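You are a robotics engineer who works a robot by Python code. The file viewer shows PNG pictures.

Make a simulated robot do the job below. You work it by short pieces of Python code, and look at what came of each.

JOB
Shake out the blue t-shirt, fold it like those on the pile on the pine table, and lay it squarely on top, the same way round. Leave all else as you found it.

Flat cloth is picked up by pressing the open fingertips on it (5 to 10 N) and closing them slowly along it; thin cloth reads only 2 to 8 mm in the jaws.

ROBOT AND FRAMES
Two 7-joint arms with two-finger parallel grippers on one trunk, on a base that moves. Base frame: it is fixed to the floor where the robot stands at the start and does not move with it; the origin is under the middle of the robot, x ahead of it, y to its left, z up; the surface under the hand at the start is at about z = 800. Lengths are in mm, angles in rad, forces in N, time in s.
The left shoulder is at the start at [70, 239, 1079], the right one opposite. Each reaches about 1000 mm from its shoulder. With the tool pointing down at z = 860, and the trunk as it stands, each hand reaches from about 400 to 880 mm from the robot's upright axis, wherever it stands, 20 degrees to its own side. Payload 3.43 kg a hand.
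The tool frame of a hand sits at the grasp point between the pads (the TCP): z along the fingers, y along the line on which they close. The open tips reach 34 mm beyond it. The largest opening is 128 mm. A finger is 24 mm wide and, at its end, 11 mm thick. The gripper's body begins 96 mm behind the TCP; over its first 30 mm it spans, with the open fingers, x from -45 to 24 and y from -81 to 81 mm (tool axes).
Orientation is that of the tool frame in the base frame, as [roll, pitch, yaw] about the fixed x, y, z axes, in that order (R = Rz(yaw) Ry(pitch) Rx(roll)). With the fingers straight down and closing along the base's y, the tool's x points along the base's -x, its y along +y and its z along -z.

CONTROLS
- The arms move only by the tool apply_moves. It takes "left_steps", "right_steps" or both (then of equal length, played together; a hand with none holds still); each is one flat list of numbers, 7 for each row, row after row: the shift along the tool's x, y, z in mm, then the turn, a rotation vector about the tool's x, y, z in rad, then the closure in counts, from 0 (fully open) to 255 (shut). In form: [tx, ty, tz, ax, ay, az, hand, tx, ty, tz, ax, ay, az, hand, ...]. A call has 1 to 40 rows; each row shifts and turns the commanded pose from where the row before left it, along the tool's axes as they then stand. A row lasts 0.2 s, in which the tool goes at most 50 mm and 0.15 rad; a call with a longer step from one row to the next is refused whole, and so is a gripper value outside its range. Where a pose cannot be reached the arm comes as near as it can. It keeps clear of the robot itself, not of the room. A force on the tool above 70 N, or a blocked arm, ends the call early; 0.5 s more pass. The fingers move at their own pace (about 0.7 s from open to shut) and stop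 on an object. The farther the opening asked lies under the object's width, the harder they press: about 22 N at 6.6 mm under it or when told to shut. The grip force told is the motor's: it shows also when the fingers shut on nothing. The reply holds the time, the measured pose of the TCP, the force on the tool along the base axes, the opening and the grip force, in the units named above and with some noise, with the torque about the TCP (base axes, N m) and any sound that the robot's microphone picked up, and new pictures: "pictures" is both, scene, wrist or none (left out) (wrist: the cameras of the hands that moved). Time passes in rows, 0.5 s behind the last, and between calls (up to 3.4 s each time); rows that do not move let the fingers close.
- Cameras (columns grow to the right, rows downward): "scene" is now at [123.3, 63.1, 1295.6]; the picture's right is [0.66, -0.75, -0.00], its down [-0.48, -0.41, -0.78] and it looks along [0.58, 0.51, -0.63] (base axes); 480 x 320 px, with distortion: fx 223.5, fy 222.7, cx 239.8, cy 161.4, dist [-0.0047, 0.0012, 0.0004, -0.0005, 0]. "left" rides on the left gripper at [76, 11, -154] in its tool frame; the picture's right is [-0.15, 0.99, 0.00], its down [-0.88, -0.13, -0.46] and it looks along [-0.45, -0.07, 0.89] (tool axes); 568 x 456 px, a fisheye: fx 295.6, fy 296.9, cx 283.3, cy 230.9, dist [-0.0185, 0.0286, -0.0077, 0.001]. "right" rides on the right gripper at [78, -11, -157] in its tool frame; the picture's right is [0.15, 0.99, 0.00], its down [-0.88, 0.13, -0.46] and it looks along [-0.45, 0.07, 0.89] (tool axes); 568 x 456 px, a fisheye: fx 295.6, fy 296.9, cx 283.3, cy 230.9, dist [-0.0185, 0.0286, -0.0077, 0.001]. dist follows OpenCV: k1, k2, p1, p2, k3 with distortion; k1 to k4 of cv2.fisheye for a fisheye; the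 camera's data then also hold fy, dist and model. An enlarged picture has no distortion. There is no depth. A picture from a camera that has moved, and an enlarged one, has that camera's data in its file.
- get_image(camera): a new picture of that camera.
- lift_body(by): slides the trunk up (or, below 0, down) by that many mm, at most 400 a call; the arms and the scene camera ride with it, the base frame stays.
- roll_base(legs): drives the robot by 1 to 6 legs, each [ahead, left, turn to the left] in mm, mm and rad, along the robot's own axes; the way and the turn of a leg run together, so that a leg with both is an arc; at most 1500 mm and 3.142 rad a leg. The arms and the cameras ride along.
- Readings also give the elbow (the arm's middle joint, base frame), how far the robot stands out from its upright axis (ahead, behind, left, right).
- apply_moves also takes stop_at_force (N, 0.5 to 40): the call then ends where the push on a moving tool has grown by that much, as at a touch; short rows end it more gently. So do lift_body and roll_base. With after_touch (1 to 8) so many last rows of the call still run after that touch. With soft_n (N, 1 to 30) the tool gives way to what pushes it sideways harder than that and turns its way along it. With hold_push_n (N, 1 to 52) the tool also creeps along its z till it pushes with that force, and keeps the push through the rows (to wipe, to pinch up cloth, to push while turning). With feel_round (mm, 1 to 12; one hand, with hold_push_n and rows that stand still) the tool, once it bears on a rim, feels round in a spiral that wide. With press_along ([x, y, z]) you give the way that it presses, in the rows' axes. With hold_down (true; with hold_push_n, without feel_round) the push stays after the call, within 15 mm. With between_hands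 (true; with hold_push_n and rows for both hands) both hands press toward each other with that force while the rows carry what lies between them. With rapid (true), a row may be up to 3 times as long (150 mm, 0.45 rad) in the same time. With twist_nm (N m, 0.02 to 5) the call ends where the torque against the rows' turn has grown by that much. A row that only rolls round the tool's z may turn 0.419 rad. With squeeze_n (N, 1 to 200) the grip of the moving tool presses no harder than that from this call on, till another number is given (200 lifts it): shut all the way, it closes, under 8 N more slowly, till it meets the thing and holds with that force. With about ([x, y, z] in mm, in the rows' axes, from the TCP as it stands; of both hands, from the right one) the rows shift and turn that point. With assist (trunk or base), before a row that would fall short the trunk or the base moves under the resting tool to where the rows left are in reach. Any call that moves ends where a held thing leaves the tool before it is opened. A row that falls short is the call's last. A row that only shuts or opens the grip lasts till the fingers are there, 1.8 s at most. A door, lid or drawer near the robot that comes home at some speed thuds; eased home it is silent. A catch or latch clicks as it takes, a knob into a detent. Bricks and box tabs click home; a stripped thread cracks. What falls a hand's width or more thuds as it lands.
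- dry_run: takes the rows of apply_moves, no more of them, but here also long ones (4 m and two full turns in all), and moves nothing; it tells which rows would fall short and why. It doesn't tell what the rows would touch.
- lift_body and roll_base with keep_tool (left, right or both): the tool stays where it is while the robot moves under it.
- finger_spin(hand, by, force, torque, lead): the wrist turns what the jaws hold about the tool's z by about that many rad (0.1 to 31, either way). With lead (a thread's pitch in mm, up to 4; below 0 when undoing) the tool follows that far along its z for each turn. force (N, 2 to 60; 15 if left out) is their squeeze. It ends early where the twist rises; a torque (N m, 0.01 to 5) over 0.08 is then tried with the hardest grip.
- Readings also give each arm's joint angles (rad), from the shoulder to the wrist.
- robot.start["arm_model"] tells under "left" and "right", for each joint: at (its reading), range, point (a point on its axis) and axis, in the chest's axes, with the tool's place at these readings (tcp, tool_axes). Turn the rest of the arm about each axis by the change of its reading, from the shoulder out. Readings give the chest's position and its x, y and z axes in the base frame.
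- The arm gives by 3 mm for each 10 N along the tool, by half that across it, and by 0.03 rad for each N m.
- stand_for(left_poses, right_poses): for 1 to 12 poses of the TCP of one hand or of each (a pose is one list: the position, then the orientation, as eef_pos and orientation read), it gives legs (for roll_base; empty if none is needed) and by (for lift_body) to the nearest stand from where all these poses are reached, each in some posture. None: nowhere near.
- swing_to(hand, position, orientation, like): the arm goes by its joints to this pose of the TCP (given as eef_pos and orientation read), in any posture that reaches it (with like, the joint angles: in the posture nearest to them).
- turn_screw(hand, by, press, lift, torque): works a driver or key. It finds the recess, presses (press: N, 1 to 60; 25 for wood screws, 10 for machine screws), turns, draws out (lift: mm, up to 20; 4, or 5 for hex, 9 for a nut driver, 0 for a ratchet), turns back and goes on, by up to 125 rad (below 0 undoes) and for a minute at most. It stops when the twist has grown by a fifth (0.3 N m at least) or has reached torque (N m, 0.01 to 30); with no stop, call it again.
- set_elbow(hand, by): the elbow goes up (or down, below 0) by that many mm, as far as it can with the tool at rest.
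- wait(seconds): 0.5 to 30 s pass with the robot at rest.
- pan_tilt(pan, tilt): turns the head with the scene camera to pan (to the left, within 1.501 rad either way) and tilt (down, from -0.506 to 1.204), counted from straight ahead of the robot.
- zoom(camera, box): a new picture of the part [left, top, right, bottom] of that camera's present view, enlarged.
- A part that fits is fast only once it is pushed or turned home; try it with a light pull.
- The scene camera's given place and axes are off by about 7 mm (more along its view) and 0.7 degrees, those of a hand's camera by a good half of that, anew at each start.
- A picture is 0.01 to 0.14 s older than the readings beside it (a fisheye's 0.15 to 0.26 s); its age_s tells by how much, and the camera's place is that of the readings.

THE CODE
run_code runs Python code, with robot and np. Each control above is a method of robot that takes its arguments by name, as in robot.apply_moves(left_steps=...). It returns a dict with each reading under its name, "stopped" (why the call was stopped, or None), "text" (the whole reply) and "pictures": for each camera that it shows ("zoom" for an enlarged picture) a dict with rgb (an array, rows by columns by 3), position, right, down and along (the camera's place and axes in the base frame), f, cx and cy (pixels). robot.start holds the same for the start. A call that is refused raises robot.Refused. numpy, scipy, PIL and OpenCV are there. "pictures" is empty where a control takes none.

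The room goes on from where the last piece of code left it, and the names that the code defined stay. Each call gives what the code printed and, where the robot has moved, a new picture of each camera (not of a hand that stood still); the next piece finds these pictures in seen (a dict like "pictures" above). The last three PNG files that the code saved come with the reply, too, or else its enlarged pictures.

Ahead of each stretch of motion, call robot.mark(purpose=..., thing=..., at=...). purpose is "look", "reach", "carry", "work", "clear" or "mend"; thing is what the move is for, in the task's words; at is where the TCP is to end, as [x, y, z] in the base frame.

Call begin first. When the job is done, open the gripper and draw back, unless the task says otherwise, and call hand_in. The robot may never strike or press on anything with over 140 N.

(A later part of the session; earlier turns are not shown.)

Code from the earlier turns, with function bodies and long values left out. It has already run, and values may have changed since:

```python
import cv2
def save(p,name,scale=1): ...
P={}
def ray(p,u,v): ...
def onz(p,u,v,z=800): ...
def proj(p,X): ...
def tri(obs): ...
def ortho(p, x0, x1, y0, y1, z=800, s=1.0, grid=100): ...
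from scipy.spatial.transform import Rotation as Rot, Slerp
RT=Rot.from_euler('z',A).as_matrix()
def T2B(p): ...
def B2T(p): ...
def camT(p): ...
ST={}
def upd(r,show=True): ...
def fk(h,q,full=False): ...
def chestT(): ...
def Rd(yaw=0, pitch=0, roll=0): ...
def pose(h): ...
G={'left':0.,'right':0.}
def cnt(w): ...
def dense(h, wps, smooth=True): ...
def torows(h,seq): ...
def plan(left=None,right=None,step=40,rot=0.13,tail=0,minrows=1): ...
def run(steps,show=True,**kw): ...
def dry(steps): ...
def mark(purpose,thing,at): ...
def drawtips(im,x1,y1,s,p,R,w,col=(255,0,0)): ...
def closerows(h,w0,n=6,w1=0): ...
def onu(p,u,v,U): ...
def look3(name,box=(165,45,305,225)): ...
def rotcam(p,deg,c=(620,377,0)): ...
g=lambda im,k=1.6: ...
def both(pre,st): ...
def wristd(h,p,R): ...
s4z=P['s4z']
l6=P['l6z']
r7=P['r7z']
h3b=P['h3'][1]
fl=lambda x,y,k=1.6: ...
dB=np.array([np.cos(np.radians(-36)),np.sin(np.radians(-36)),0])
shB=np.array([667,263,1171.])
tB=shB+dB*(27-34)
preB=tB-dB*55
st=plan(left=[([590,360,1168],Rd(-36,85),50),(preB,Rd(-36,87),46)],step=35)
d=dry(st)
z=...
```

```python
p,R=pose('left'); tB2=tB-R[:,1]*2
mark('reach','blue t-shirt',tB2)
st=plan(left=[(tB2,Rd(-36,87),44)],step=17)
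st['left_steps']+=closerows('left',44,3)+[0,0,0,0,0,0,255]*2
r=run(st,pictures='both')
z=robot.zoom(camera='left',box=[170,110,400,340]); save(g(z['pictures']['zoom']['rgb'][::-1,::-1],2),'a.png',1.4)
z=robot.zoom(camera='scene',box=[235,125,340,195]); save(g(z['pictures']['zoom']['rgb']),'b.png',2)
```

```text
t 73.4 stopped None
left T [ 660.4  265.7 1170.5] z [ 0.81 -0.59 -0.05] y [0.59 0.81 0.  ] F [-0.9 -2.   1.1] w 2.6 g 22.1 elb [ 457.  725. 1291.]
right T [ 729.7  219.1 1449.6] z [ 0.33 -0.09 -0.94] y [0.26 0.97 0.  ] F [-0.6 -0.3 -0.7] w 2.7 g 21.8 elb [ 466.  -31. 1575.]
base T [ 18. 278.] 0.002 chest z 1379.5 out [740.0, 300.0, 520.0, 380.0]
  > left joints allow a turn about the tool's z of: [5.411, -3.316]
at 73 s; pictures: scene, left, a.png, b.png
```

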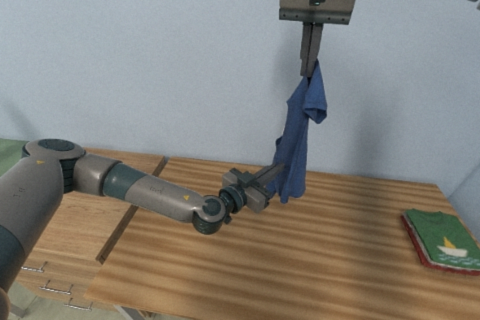

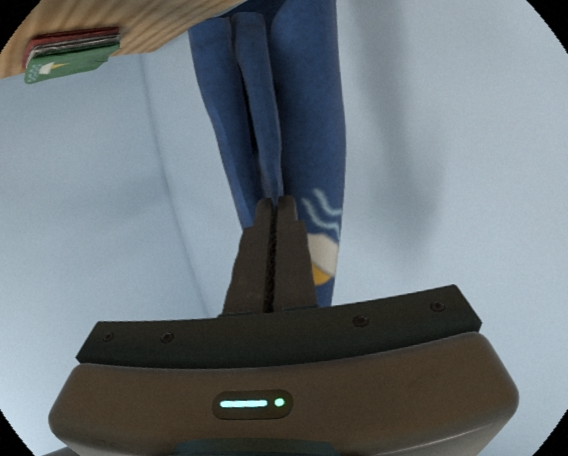

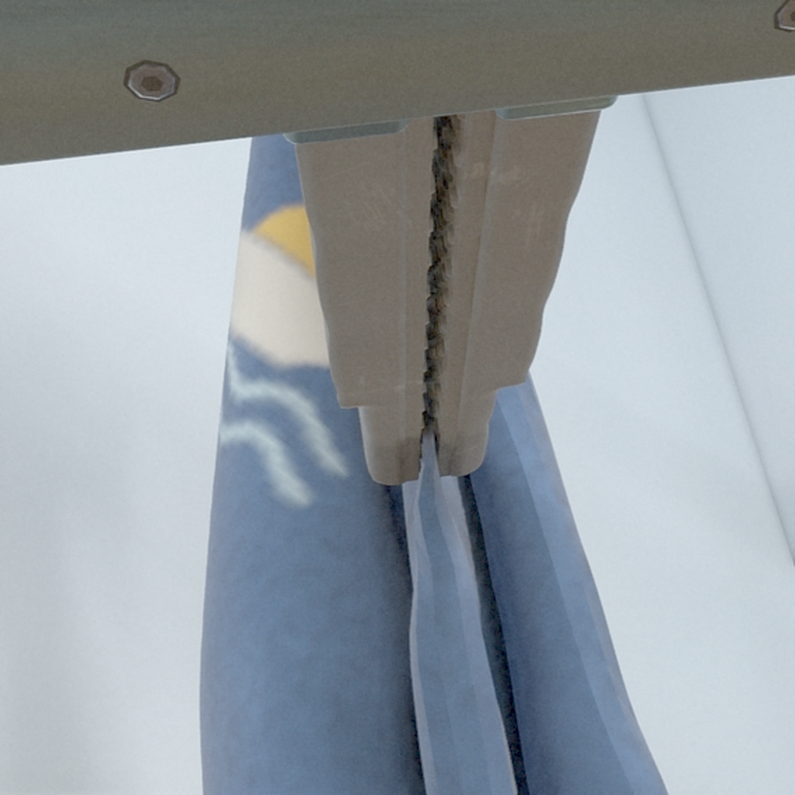

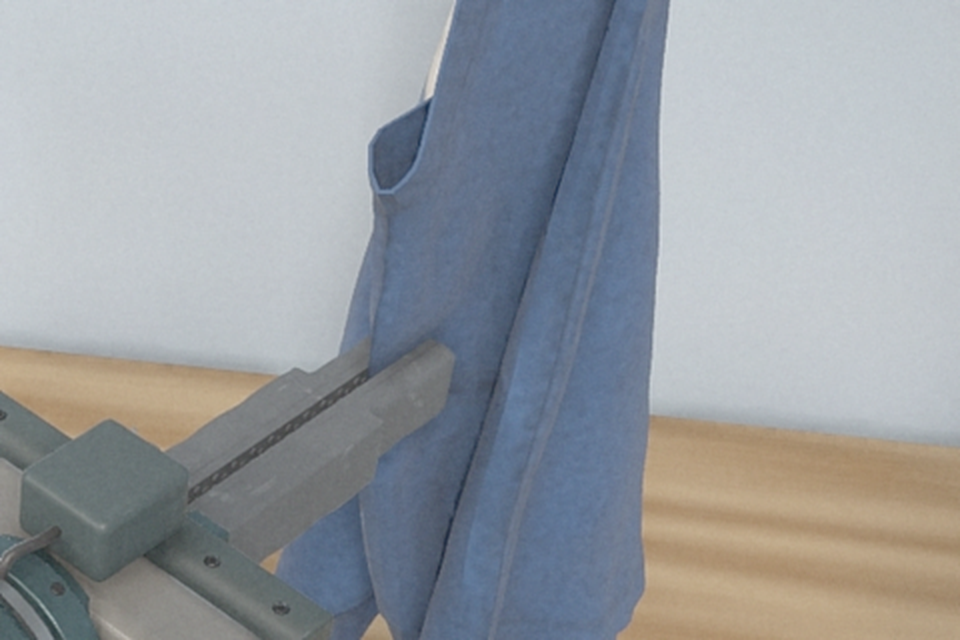

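```python
pR,RR=pose('right'); pL,RL=pose('left')
gR=pR+20*RR[:,2]; gL=pL+20*RL[:,2]; print(gR,gL,np.linalg.norm(gR-gL))
c0=(gR+gL)/2; c1=np.array([655,200,1385.]); v=gR-gL; el0=np.degrees(np.arcsin(v[2]/np.linalg.norm(v))); az0=np.degrees(np.arctan2(v[1],v[0]))
L=[];Rr_=[]
for s in np.linspace(0,1,7)[1:]:
    el=np.radians(el0*(1-s)); az=np.radians(az0*(1-s)); D=270-12*np.sin(np.pi*s)
    dv=np.array([np.cos(el)*np.cos(az),np.cos(el)*np.sin(az),np.sin(el)]); c=c0+(c1-c0)*s
    Ql=Rd(-36*(1-s),87*(1-s)); Qr=Rd(-15*(1-s),20*(1-s)+4*s)
    L.append((c-dv*D/2-20*Ql[:,2],Ql,0)); Rr_.append((c+dv*D/2-20*Qr[:,2],Qr,0))
print([wristd('left',w[0],w[1]) for w in L],[wristd('right',w[0],w[1]) for w in Rr_])
st=plan(left=L,right=Rr_,step=30,rot=0.11)
d=dry(st)
if 'every row is in reach' in d['text']:
    mark('carry','blue t-shirt',L[-1][0])
    r=run(st,pictures='both')
    save(g(robot.zoom(camera='scene',box=[200,50,380,250])['pictures']['zoom']['rgb']),'a.png',2)
```

```text
[ 736.36243109  217.35138906 1430.81953429] [ 676.57793048  253.9855081  1169.44464763] 270.6161055207362
[380, 365, 394, 452, 522, 592] [681, 699, 716, 730, 741, 746]
rows [15, 15] DRY: every row is in reach
t 77.2 stopped None
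left T [ 519.9  199.6 1405.2] z [ 0. -0. -1.] y [ 0.  1. -0.] F [ 1.8 -0.  -1.3] w 2.6 g 22.1 elb [ 474.  529. 1572.]
right T [ 789.   199.8 1405.8] z [ 0.07 -0.   -1.  ] y [ 0.  1. -0.] F [-1.2 -0.5  0.5] w 2.7 g 22.2 elb [ 491.   38. 1532.]
base T [ 18. 278.] 0.002 chest z 1378.0 out [810.0, 300.0, 320.0, 320.0]
  > left joints allow a turn about the tool's z of: [4.538, -2.094]
  > right joints allow a turn about the tool's z of: [2.443, -3.491]
at 78 s; pictures: scene, right, left, a.png
```

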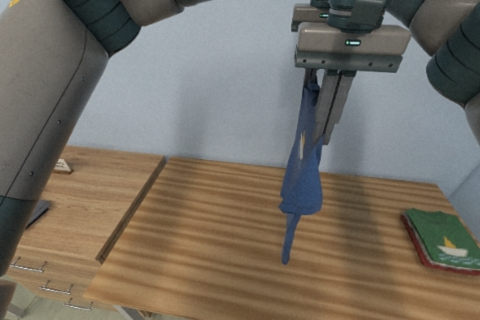

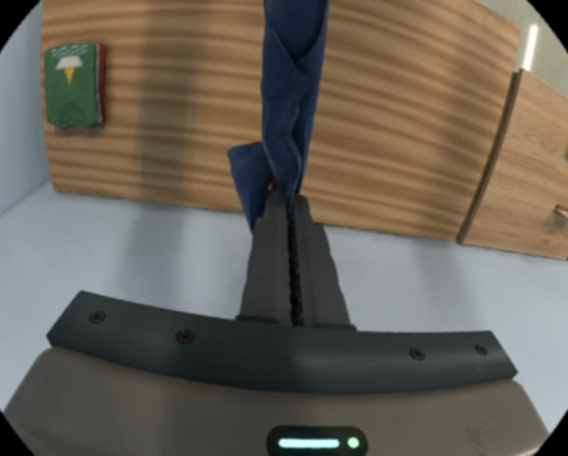

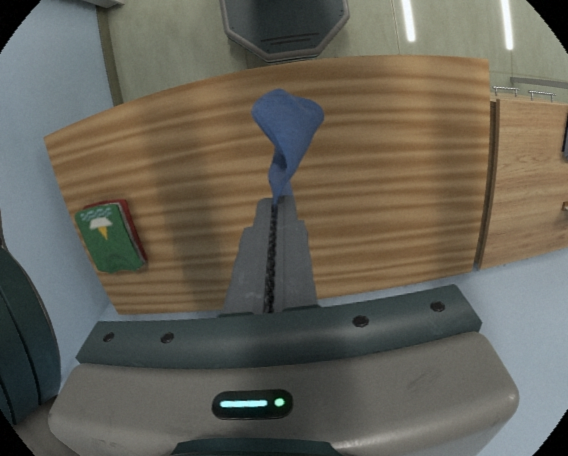

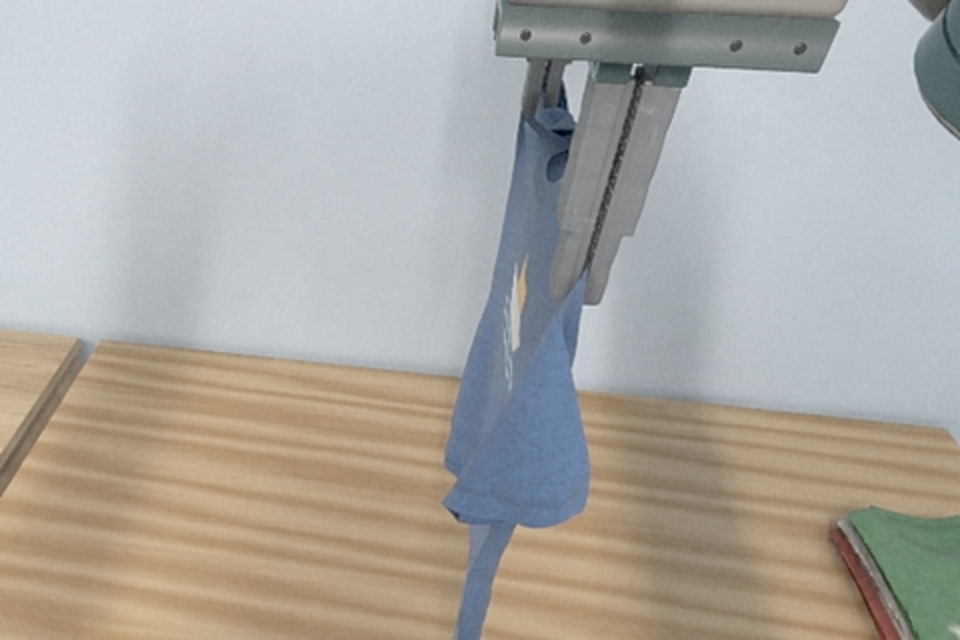

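```python
def rel(h,ds):
    p,R=pose(h); return [float(x) for d in ds for x in list(R.T@np.array(d,float))+[0,0,0,G[h]]]
dn=[0,-60,-95]; up=[0,60,95]; zz=[0,0,0]
ds=[dn,zz,up,zz,dn,zz,up,zz,dn,zz,[0,30,48],[0,30,47]]
st={'left_steps':rel('left',ds),'right_steps':rel('right',ds)}
d=dry(st)
if 'every row is in reach' in d['text']:
    mark('work','blue t-shirt',pose('left')[0])
    r=run(st,False,rapid=True)
    r=upd(robot.wait(seconds=1.5))
    r=robot.get_image(camera='scene'); P['s5']=camT(r['pictures']['scene'])
    save(g(look3('h4',(240,55,375,230))),'a.png',1.5)
    save(g(robot.zoom(camera='right',box=[180,0,420,260])['pictures']['zoom']['rgb']),'b.png',1.2)
```

```text
rows [12, 12] DRY: every row is in reach
t 86.0 stopped None
left T [ 520.   199.5 1404.5] z [ 0.  0. -1.] y [0. 1. 0.] F [ 1.4 -0.5 -0.5] w 2.6 g 21.7 elb [ 473.  528. 1574.]
right T [ 788.9  198.8 1405.7] z [ 0.07 -0.01 -1.  ] y [ 0.    1.   -0.01] F [-1.6  0.1 -0.3] w 2.7 g 21.5 elb [ 490.   37. 1535.]
base T [ 18. 278.] 0.002 chest z 1378.7 out [810.0, 300.0, 320.0, 320.0]
at 88 s; pictures: scene, a.png, b.png
```

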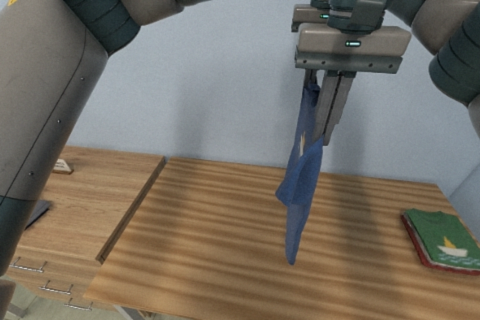

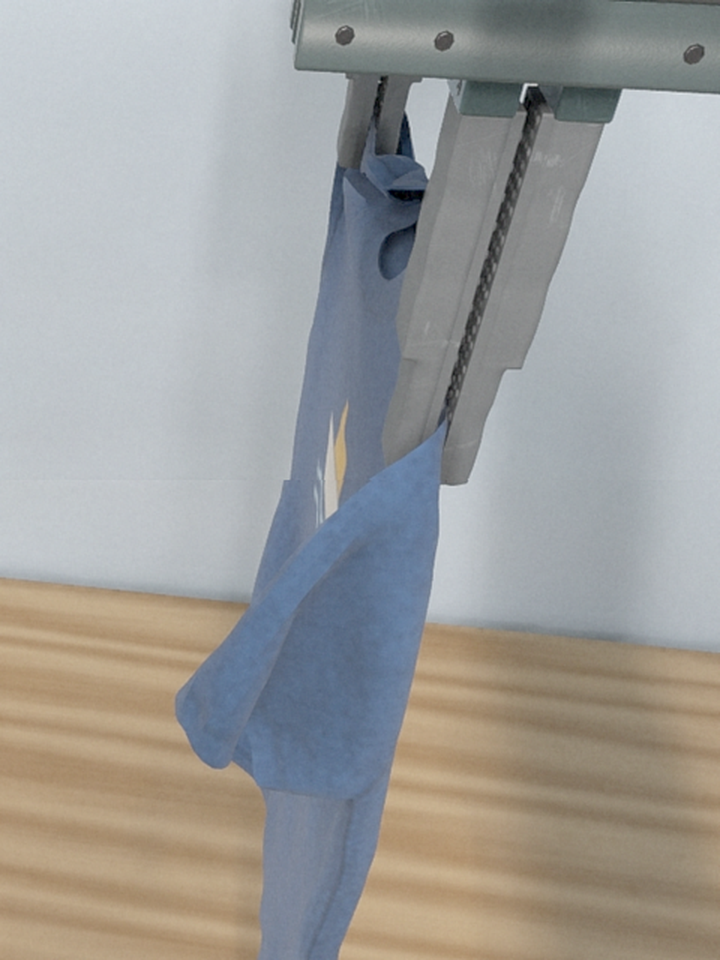

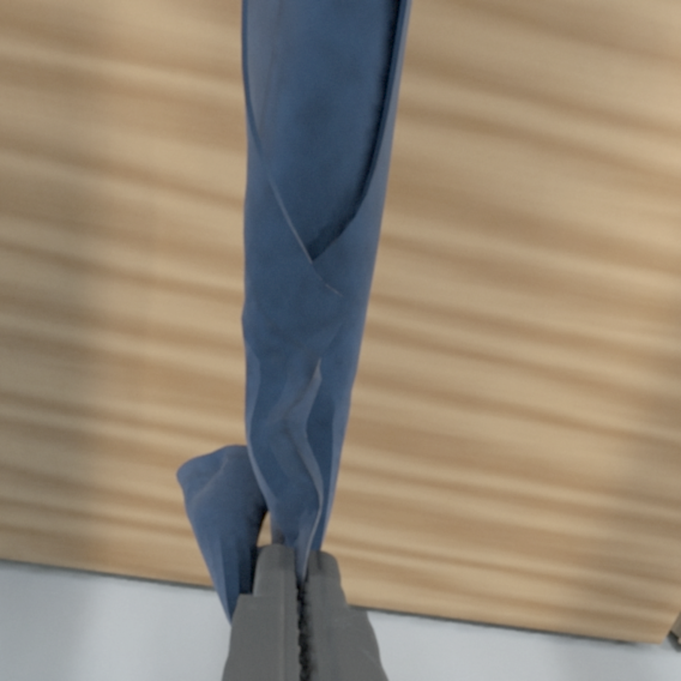

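```python
print(onu(P['s5'],292,264,500))
mark('carry','blue t-shirt',[582,0,1405])
r=upd(robot.roll_base(legs=[[62,-200,0]]))
P['s6']=camT(r['pictures']['scene'])
```

```text
[500.         189.26547804 952.50443639]
t 90.7 stopped None
left T [ 579.9   -0.  1404.8] z [ 0.  0. -1.] y [0.01 1.   0.  ] F [ 1.8 -0.2 -0.7] w 2.6 g 22.2 elb [ 535.  329. 1574.]
right T [ 8.488e+02 -1.000e+00  1.406e+03] z [ 0.07 -0.   -1.  ] y [ 0.  1. -0.] F [-1.1 -0.3 -0.9] w 2.7 g 22.1 elb [ 549. -163. 1535.]
base T [82. 80.] -0.006 chest z 1378.7 out [810.0, 300.0, 320.0, 310.0]
at 91 s; pictures: scene, right, left
```

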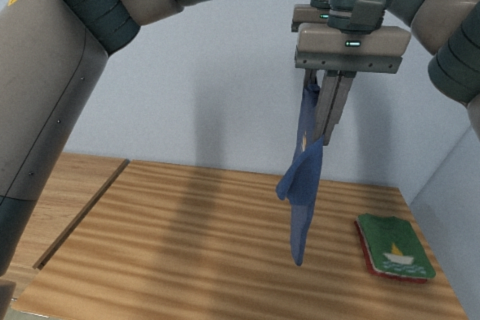

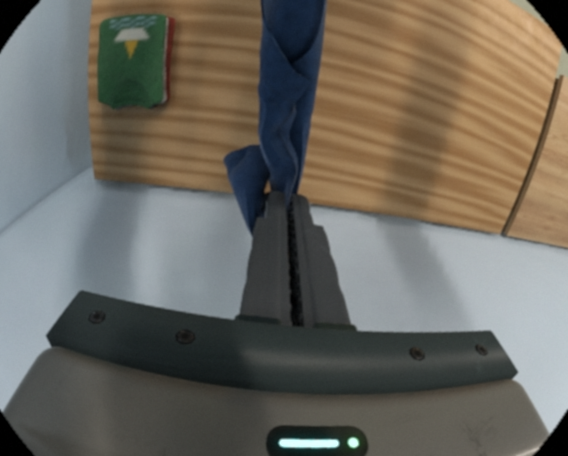

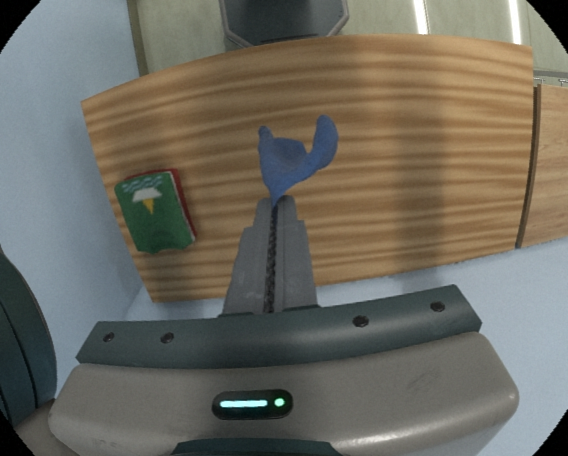

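```python
P['pA']=camT(robot.zoom(camera='left',box=[105,160,205,260])['pictures']['zoom'])
P['pB']=camT(robot.zoom(camera='right',box=[85,5,195,115])['pictures']['zoom'])
P['pC']=camT(robot.zoom(camera='scene',box=[340,205,457,283])['pictures']['zoom'])
save(np.hstack([ortho(P[k],610,910,-540,-280,z=855,s=1.8,grid=50) for k in ('pA','pB','pC')]),'a.png')
def pairwp(uc,v,z,lean=0,D=272,pr=4,yl=0,yr=0):
    # grasp points (20 mm past the TCP) at uc+-D/2; lean>0 points the fingers toward -v
    Ql=Rd(yl,0,-lean); Qr=Rd(yr,pr,-lean)
    return (np.array([uc-D/2,v,z])-20*Ql[:,2],Ql,0),(np.array([uc+D/2,v,z])-20*Qr[:,2],Qr,0)
W=[pairwp(675,-8,1300,0),pairwp(666,8,1235,3,pr=8),pairwp(665,80,1105,10,pr=10)]
st=plan(left=[w[0] for w in W],right=[w[1] for w in W],step=28)
d=dry(st)
if 'every row is in reach' in d['text']:
    mark('carry','blue t-shirt',W[-1][0][0])
    r=run(st,pictures='both')
    P['s7']=camT(r['pictures']['scene']); save(g(P['s7']['rgb']),'b.png',2)
```

```text
rows [12, 12] DRY: every row is in reach
t 97.7 stopped None
left T [ 529.2   84.1 1124.3] z [-0.01 -0.17 -0.99] y [ 0.    0.99 -0.17] F [ 1.8 -1.   0.1] w 2.6 g 21.7 elb [ 559.  458. 1400.]
right T [ 796.4   84.2 1123.8] z [ 0.17 -0.17 -0.97] y [ 0.03  0.99 -0.17] F [-2.2 -0.9  0. ] w 2.7 g 22.2 elb [ 578. -165. 1399.]
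base T [82. 80.] -0.006 chest z 1378.2 out [740.0, 300.0, 450.0, 320.0]
  > left joints allow a turn about the tool's z of: [4.712, -1.222]
  > right joints allow a turn about the tool's z of: [1.92, -4.014]
at 98 s; pictures: scene, right, left, a.png, b.png
```

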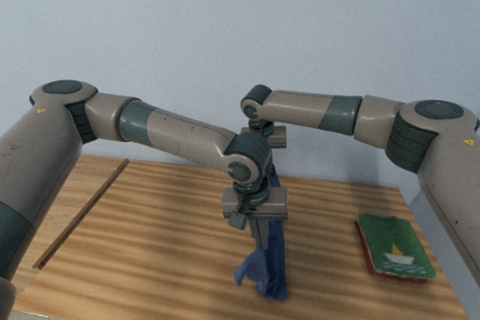

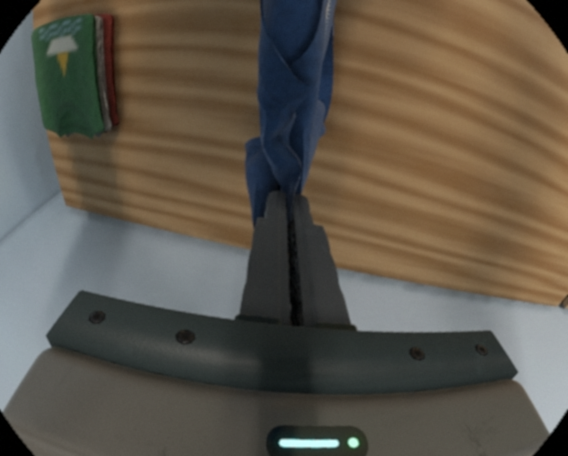

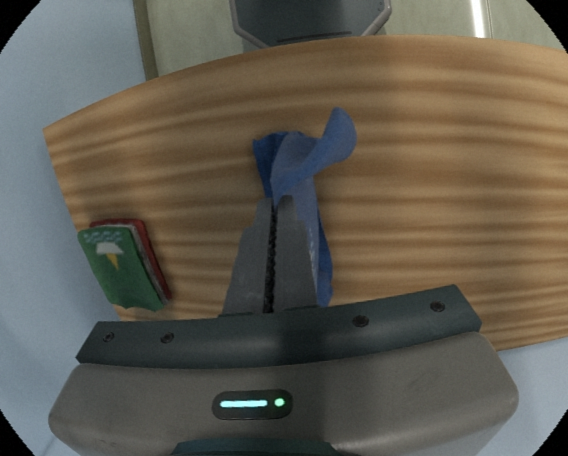

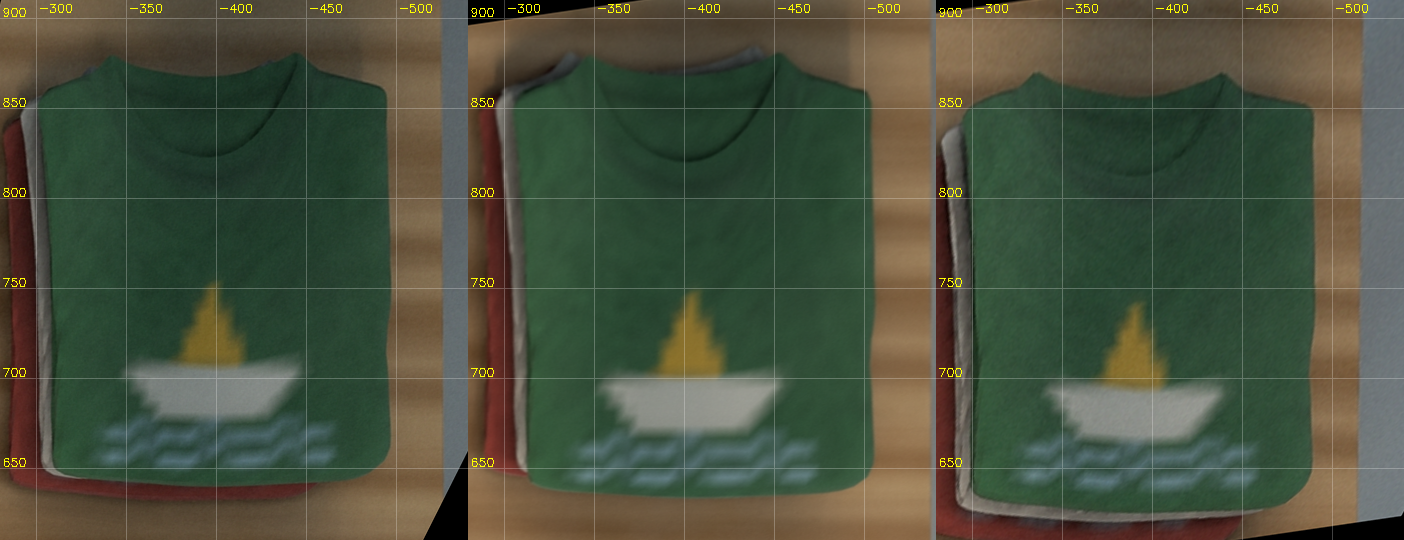

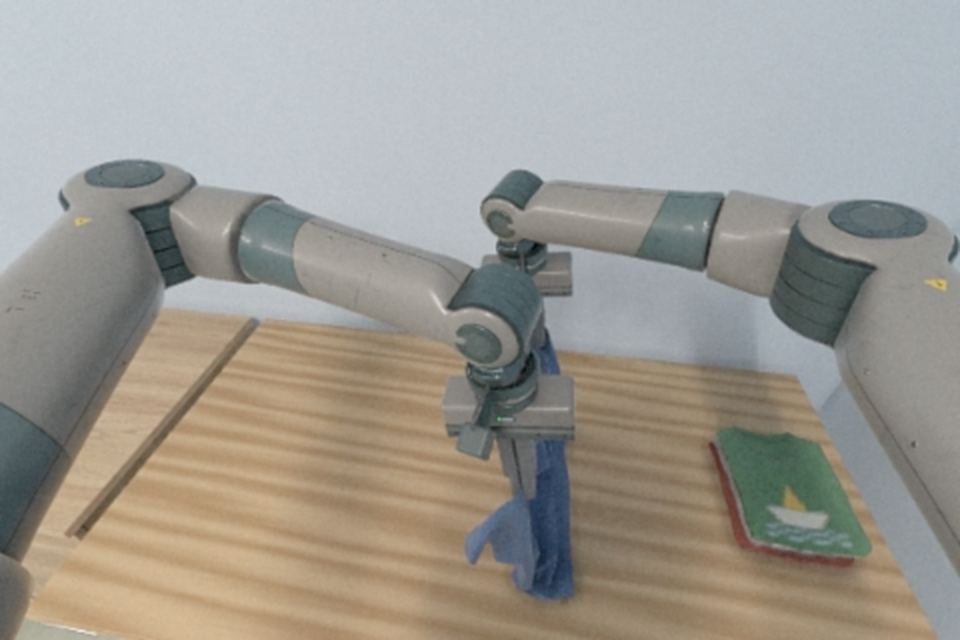

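```python
mark('carry','blue t-shirt',[529,284,1124])
r=upd(robot.roll_base(legs=[[0,200,0]]),False)
r=upd(robot.pan_tilt(pan=-0.25,tilt=1.0))
P['s8']=camT(r['pictures']['scene']); save(g(P['s8']['rgb']),'b.png',2)
```

```text
t 102.6 stopped None
left T [ 530.8  283.3 1124.3] z [-0.   -0.17 -0.98] y [ 0.    0.98 -0.17] F [ 1.8 -0.4 -0.4] w 2.6 g 22.1 elb [ 561.  657. 1399.]
right T [ 797.8  282.4 1123.7] z [ 0.17 -0.17 -0.97] y [ 0.03  0.99 -0.17] F [-2.3 -0.6  0.2] w 2.7 g 21.7 elb [ 579.   34. 1399.]
base T [ 80. 281.] -0.009 chest z 1378.2 out [740.0, 300.0, 450.0, 320.0]
at 103 s; pictures: scene, right, left, b.png
```

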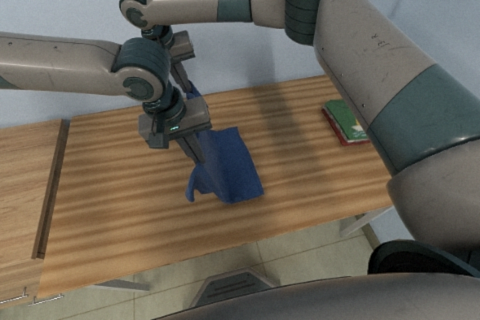

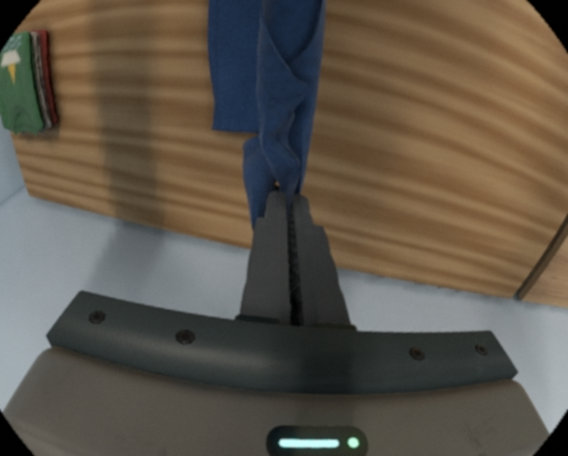

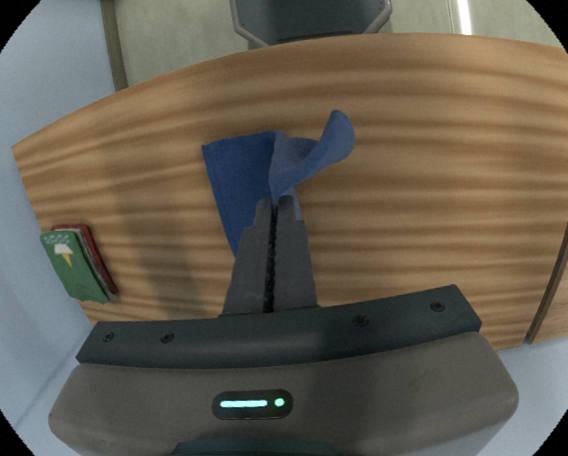

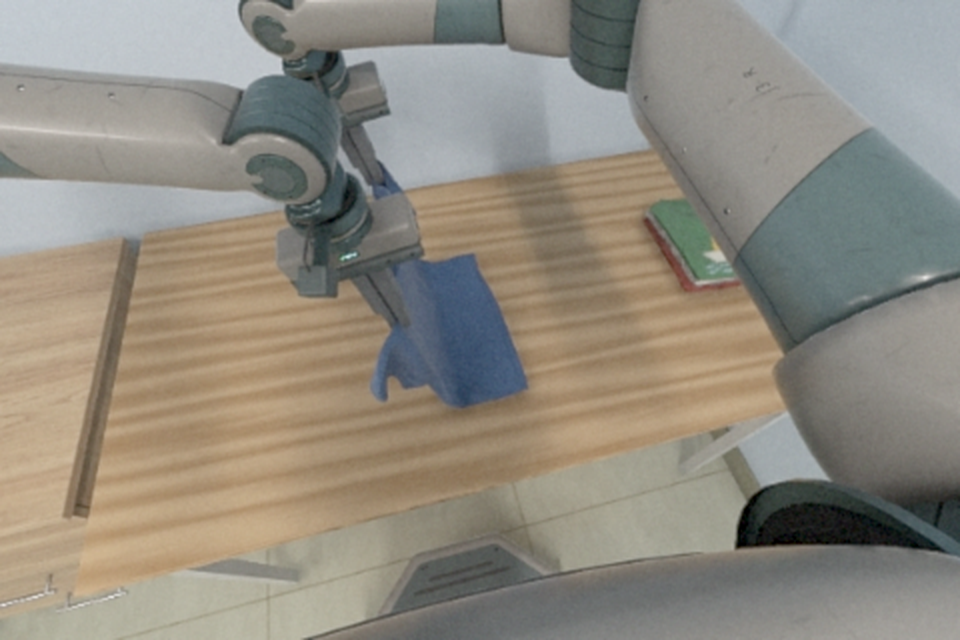

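```python
mark('carry','blue t-shirt',[531,283,975])
r=upd(robot.lift_body(by=-150),False)
mark('carry','blue t-shirt',[531,473,975])
r=upd(robot.roll_base(legs=[[0,190,0.008]]))
P['s9']=camT(r['pictures']['scene']); save(g(P['s9']['rgb']),'b.png',2)
save(g(ortho(P['s9'],350,1000,-50,750,z=803,s=1.2,grid=50)),'a.png')
```

```text
t 108.3 stopped None
left T [531.7 476.4 974.3] z [-0.   -0.17 -0.98] y [-0.    0.98 -0.17] F [ 1.7 -0.6  0.2] w 2.6 g 21.4 elb [ 559.  851. 1250.]
right T [798.5 477.5 974.2] z [ 0.18 -0.17 -0.97] y [ 0.03  0.99 -0.17] F [-1.8 -0.3 -0.3] w 2.7 g 21.5 elb [ 582.  228. 1249.]
base T [ 84. 473.] 0.003 chest z 1225.9 out [740.0, 300.0, 450.0, 320.0]
at 109 s; pictures: scene, right, left, b.png, a.png
```

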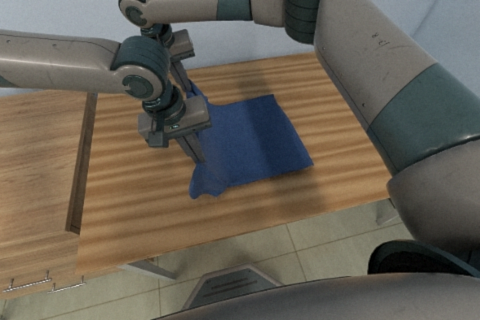

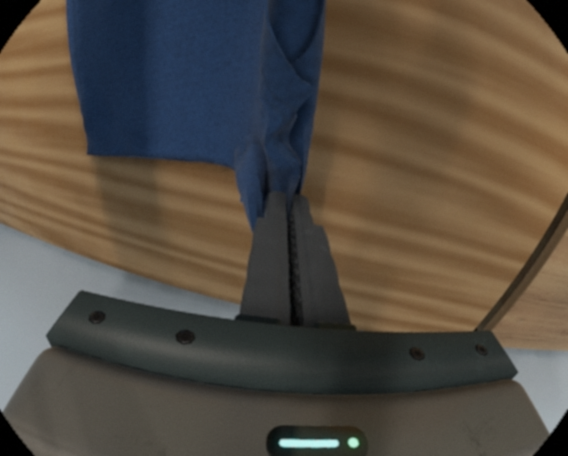

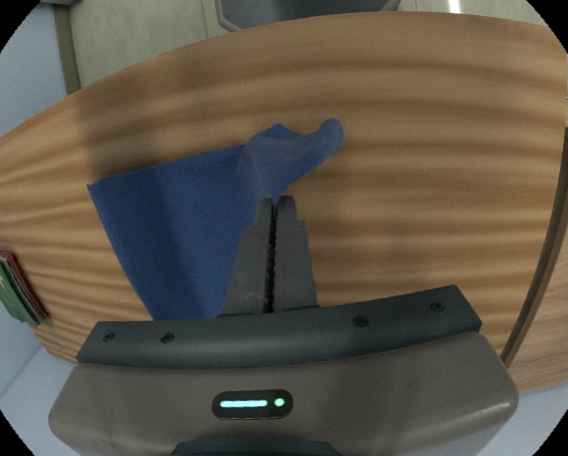

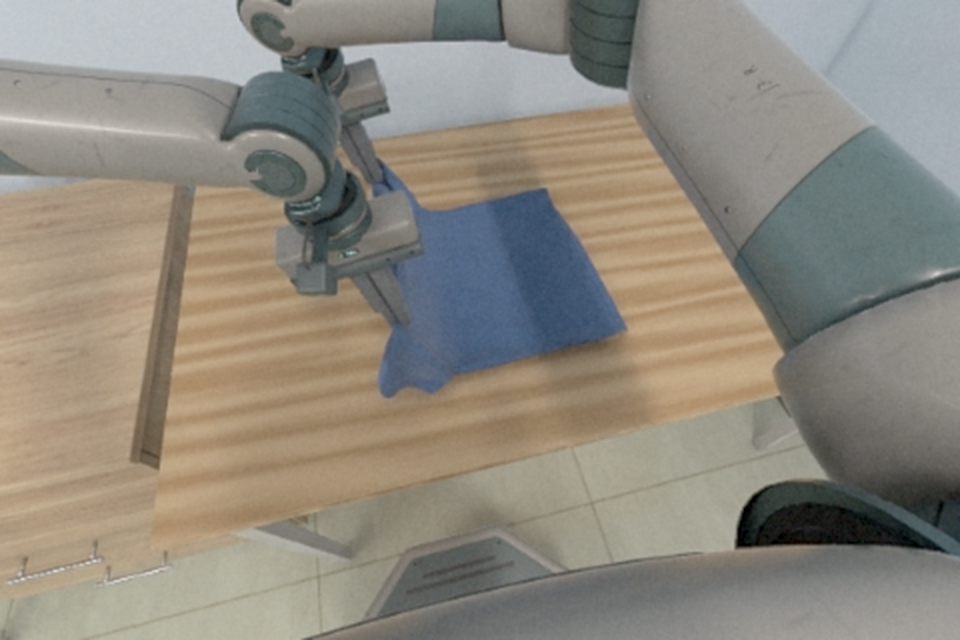

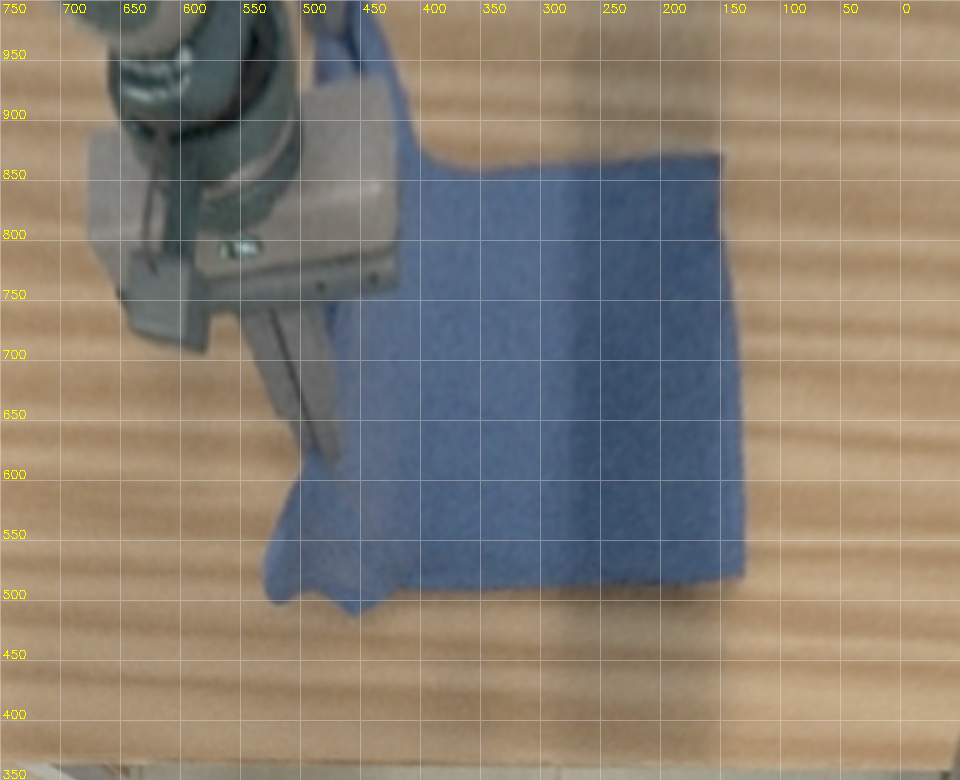

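```python
W=[pairwp(675,520,925,12,pr=14),pairwp(684,568,865,12,pr=18),pairwp(687,588,828,12,pr=18)]
st=plan(left=[w[0] for w in W],right=[w[1] for w in W],step=20)
print([wristd('right',w[1][0],w[1][1]) for w in W])
d=dry(st)
if 'every row is in reach' in d['text']:
    mark('carry','blue t-shirt',W[-1][0][0])
    r=run(st,pictures='both')
    P['s10']=camT(r['pictures']['scene']); save(g(P['s10']['rgb']),'b.png',2)
```

```text
[689, 716, 737]
rows [9, 9] DRY: every row is in reach
t 111.3 stopped None
left T [551.  593.  847.6] z [ 0.   -0.21 -0.98] y [-0.    0.98 -0.21] F [ 2.1 -0.7  0.2] w 2.6 g 22.7 elb [ 496.  963. 1169.]
right T [816.4 592.8 847.1] z [ 0.3  -0.21 -0.93] y [ 0.06  0.98 -0.2 ] F [-2.4 -1.1  0.1] w 2.7 g 21.7 elb [ 553.  372. 1160.]
base T [ 84. 473.] 0.003 chest z 1225.8 out [760.0, 300.0, 570.0, 310.0]
  > left joints allow a turn about the tool's z of: [4.712, -1.571]
  > right joints allow a turn about the tool's z of: [1.92, -4.189]
at 112 s; pictures: scene, right, left, b.png
```

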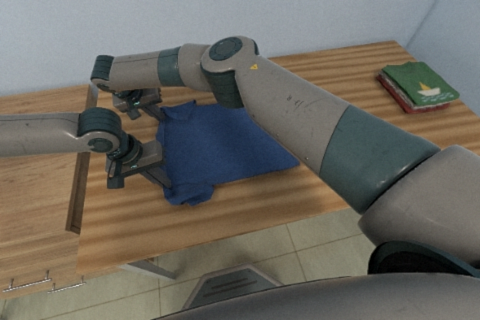

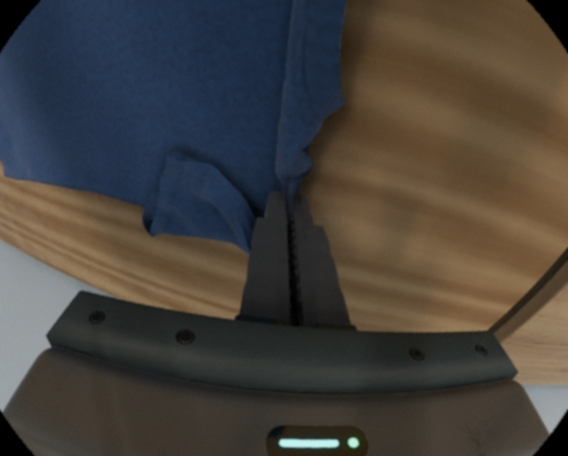

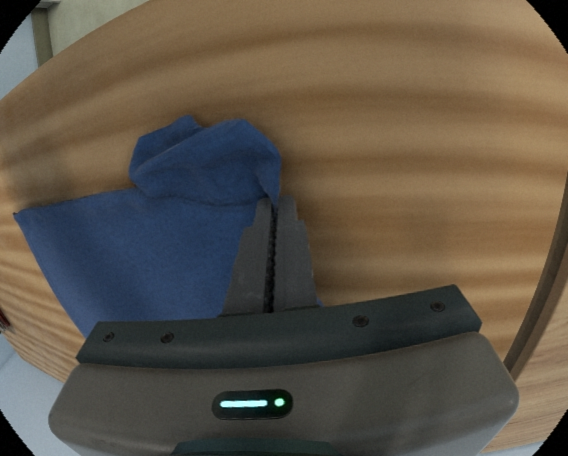

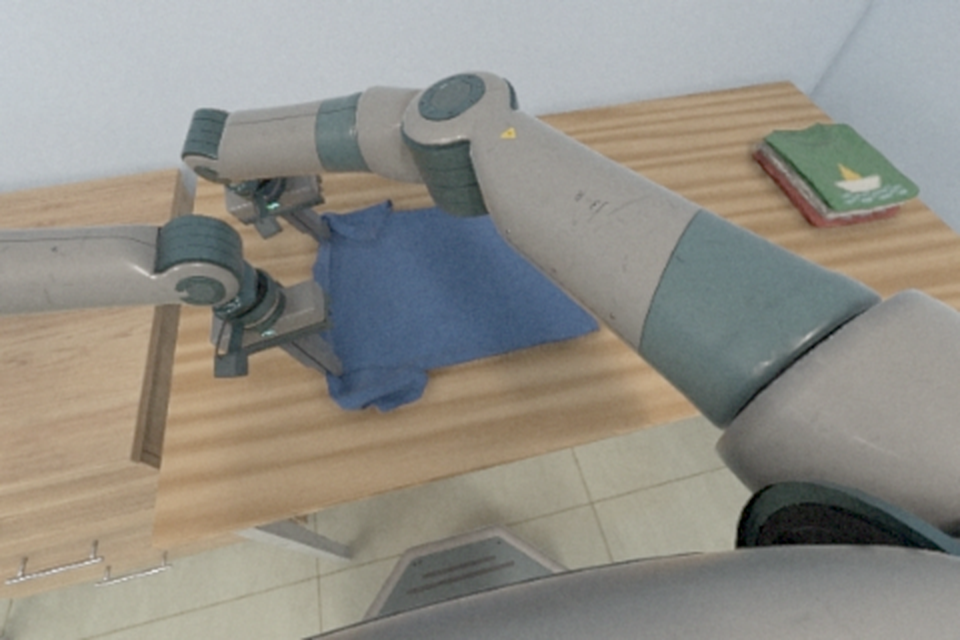

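```python
pR,RR=pose('right'); pL,RL=pose('left')
L=[(pL+[0,6,0],RL,16),(pL+[0,18,4],RL,26),(pL+[0,30,50],RL,34),([560,660,980],Rd(0,0,-5),44),([560,690,1020],Rd(0),44)]
Rr_=[(pR+[0,6,0],RR,16),(pR+[0,18,4],RR,26),(pR+[-5,22,55],RR,34),([720,400,1000],Rd(0,10),44),([600,130,1020],Rd(0),44)]
# slow release, then a free move
def seqrows(h,wps): 
    return torows(h,[(np.array(w[0],float),w[1],cnt(w[2])) for w in wps])
def cat(*sts):
    return {k:sum((s[k] for s in sts),[]) for k in sts[0]}
class At:
    # plan as if the hands already stood at these poses
    def __init__(s,**k): s.k=k
    def __enter__(s):
        s.old=dict(ST); s.g=dict(G)
        for h,w in s.k.items():
            ST[h+'_eef_pos']=T2B(w[0]); ST[h+'_orientation']=Rot.from_matrix(RT@w[1]).as_euler('xyz'); G[h]=cnt(w[2])
    def __exit__(s,*a): ST.clear(); ST.update(s.old); G.update(s.g)
l0=[(pL+[0,2,0],RL,14),(pL+[0,6,0],RL,20),(pL+[0,12,1],RL,24),(pL+[0,18,4],RL,26)]
r0=[(pR+[0,2,0],RR,14),(pR+[0,6,0],RR,20),(pR+[0,12,1],RR,24),(pR+[0,18,4],RR,26)]
s1={'left_steps':seqrows('left',l0),'right_steps':seqrows('right',r0)}
with At(left=l0[-1],right=r0[-1]): s2=plan(left=L[2:],right=Rr_[2:],step=40)
st=cat(s1,s2)
d=dry(st)
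if 'every row is in reach' in d['text']:
    mark('clear','blue t-shirt',[560,690,1020])
    r=run(st,pictures='wrist')
    r=upd(robot.pan_tilt(pan=-0.15,tilt=0.8),False)
    P['s11']=camT(r['pictures']['scene'])
    c=proj(P['s11'],[[950,680,803],[950,100,803],[400,680,803],[400,100,803]]); print(c)
    z=robot.zoom(camera='scene',box=[int(c[:,0].min()),int(c[:,1].min()),int(c[:,0].max()),int(c[:,1].max())]); P['s11z']=camT(z['pictures']['zoom'])
    save(g(P['s11z']['rgb']),'b.png',2)
    save(g(ortho(P['s11z'],380,980,80,700,z=803,s=1.6,grid=50)),'a.png')
```

```text
rows [20, 20] DRY: every row is in reach
t 117.3 stopped None
left T [ 559.   689.3 1020.2] z [-0. -0. -1.] y [ 0.  1. -0.] F [-0.3 -0.7  0.1] w 43.5 g 0.1 elb [ 454. 1011. 1289.]
right T [ 600.2  130.4 1020.6] z [ 0.   -0.01 -1.  ] y [-0.    1.   -0.01] F [-0.  -0.6  0. ] w 43.5 g 0.0 elb [ 382. -130. 1257.]
base T [ 84. 473.] 0.003 chest z 1225.5 out [570.0, 300.0, 610.0, 680.0]
  > left joints allow a turn about the tool's z of: [4.363, -1.571]
  > right joints allow a turn about the tool's z of: [1.92, -3.84]
[[160.47439193 147.92114724]
 [294.9615263  134.6008176 ]
 [139.78486719 296.91365973]
 [359.17703924 260.45584538]]
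at 118 s; pictures: scene, right, left, b.png, a.png
```

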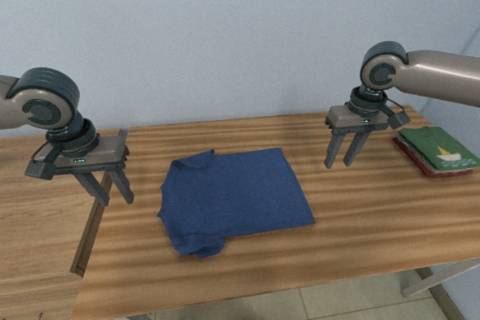

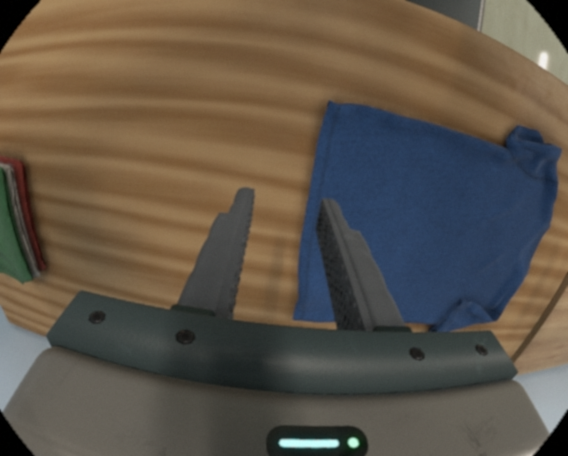

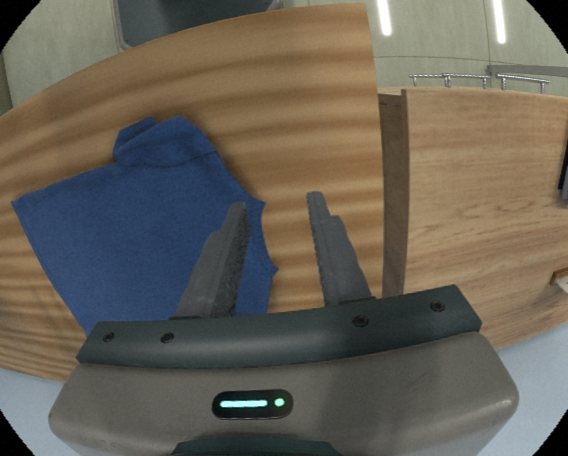

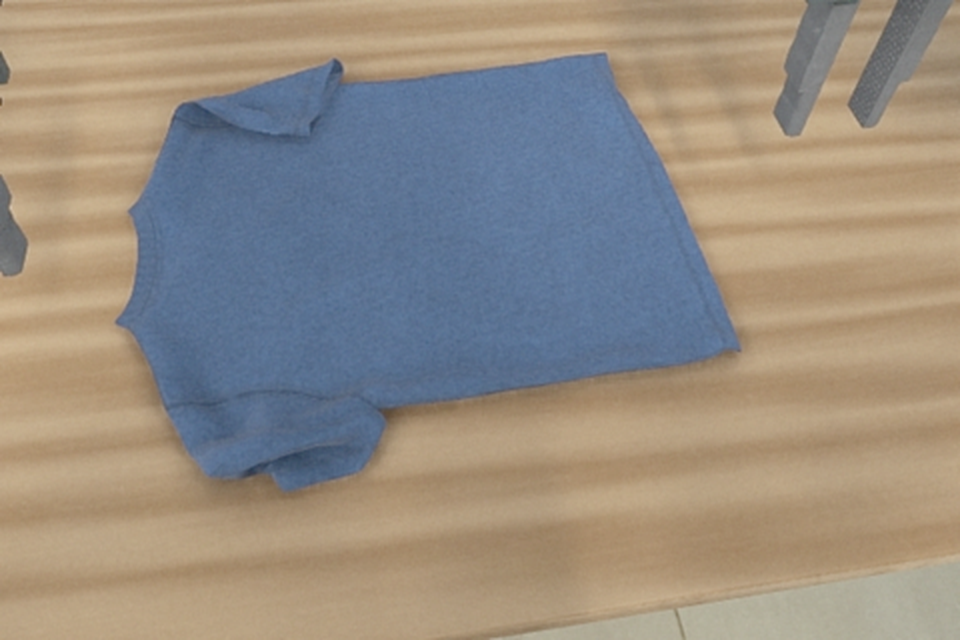

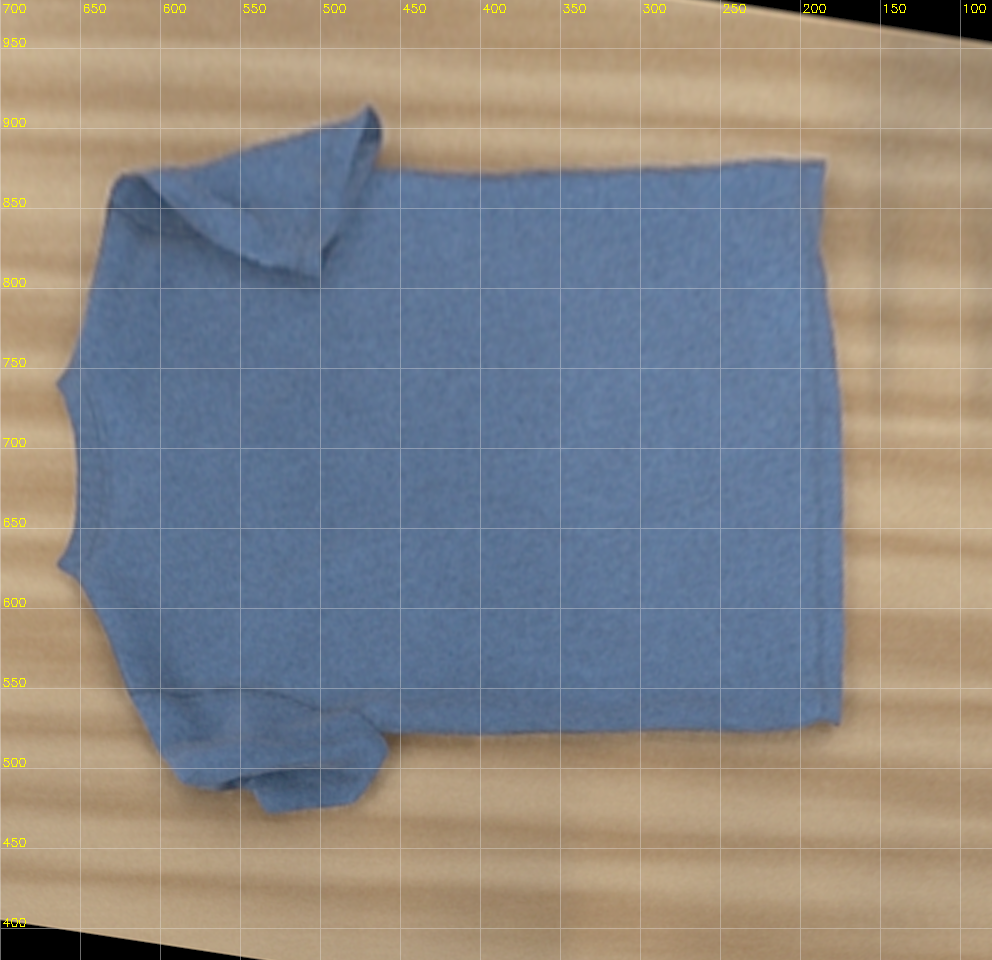

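```python
zB=camT(robot.zoom(camera='scene',box=[160,220,240,273])['pictures']['zoom'])
zA=camT(robot.zoom(camera='scene',box=[158,135,230,183])['pictures']['zoom'])
save(g(np.vstack([zA['rgb'],zB['rgb']])),'a.png',2)
zl=camT(robot.zoom(camera='left',box=[100,95,240,205])['pictures']['zoom']); P['l11z']=zl
zr=camT(robot.zoom(camera='right',box=[420,260,530,345])['pictures']['zoom'])
zr2=camT(robot.zoom(camera='right',box=[485,110,568,190])['pictures']['zoom'])
save(g(np.hstack([zl['rgb'][::-1,::-1],zr2['rgb'][::-1,::-1],zr['rgb'][::-1,::-1]])),'b.png',1.1)
P['l11']=camT(robot.get_image(camera='left')['pictures']['left']); P['r11']=camT(robot.get_image(camera='right')['pictures']['right'])
save(g(np.hstack([ortho(P['l11'],420,940,140,700,z=803,s=1.4,grid=50),ortho(P['r11'],420,940,140,700,z=803,s=1.4,grid=50)])),'c.png')
P['zA']=zA;P['zB']=zB;P['zrA']=zr;P['zrB']=zr2
```

```text
at 118 s; pictures: a.png, b.png, c.png
```

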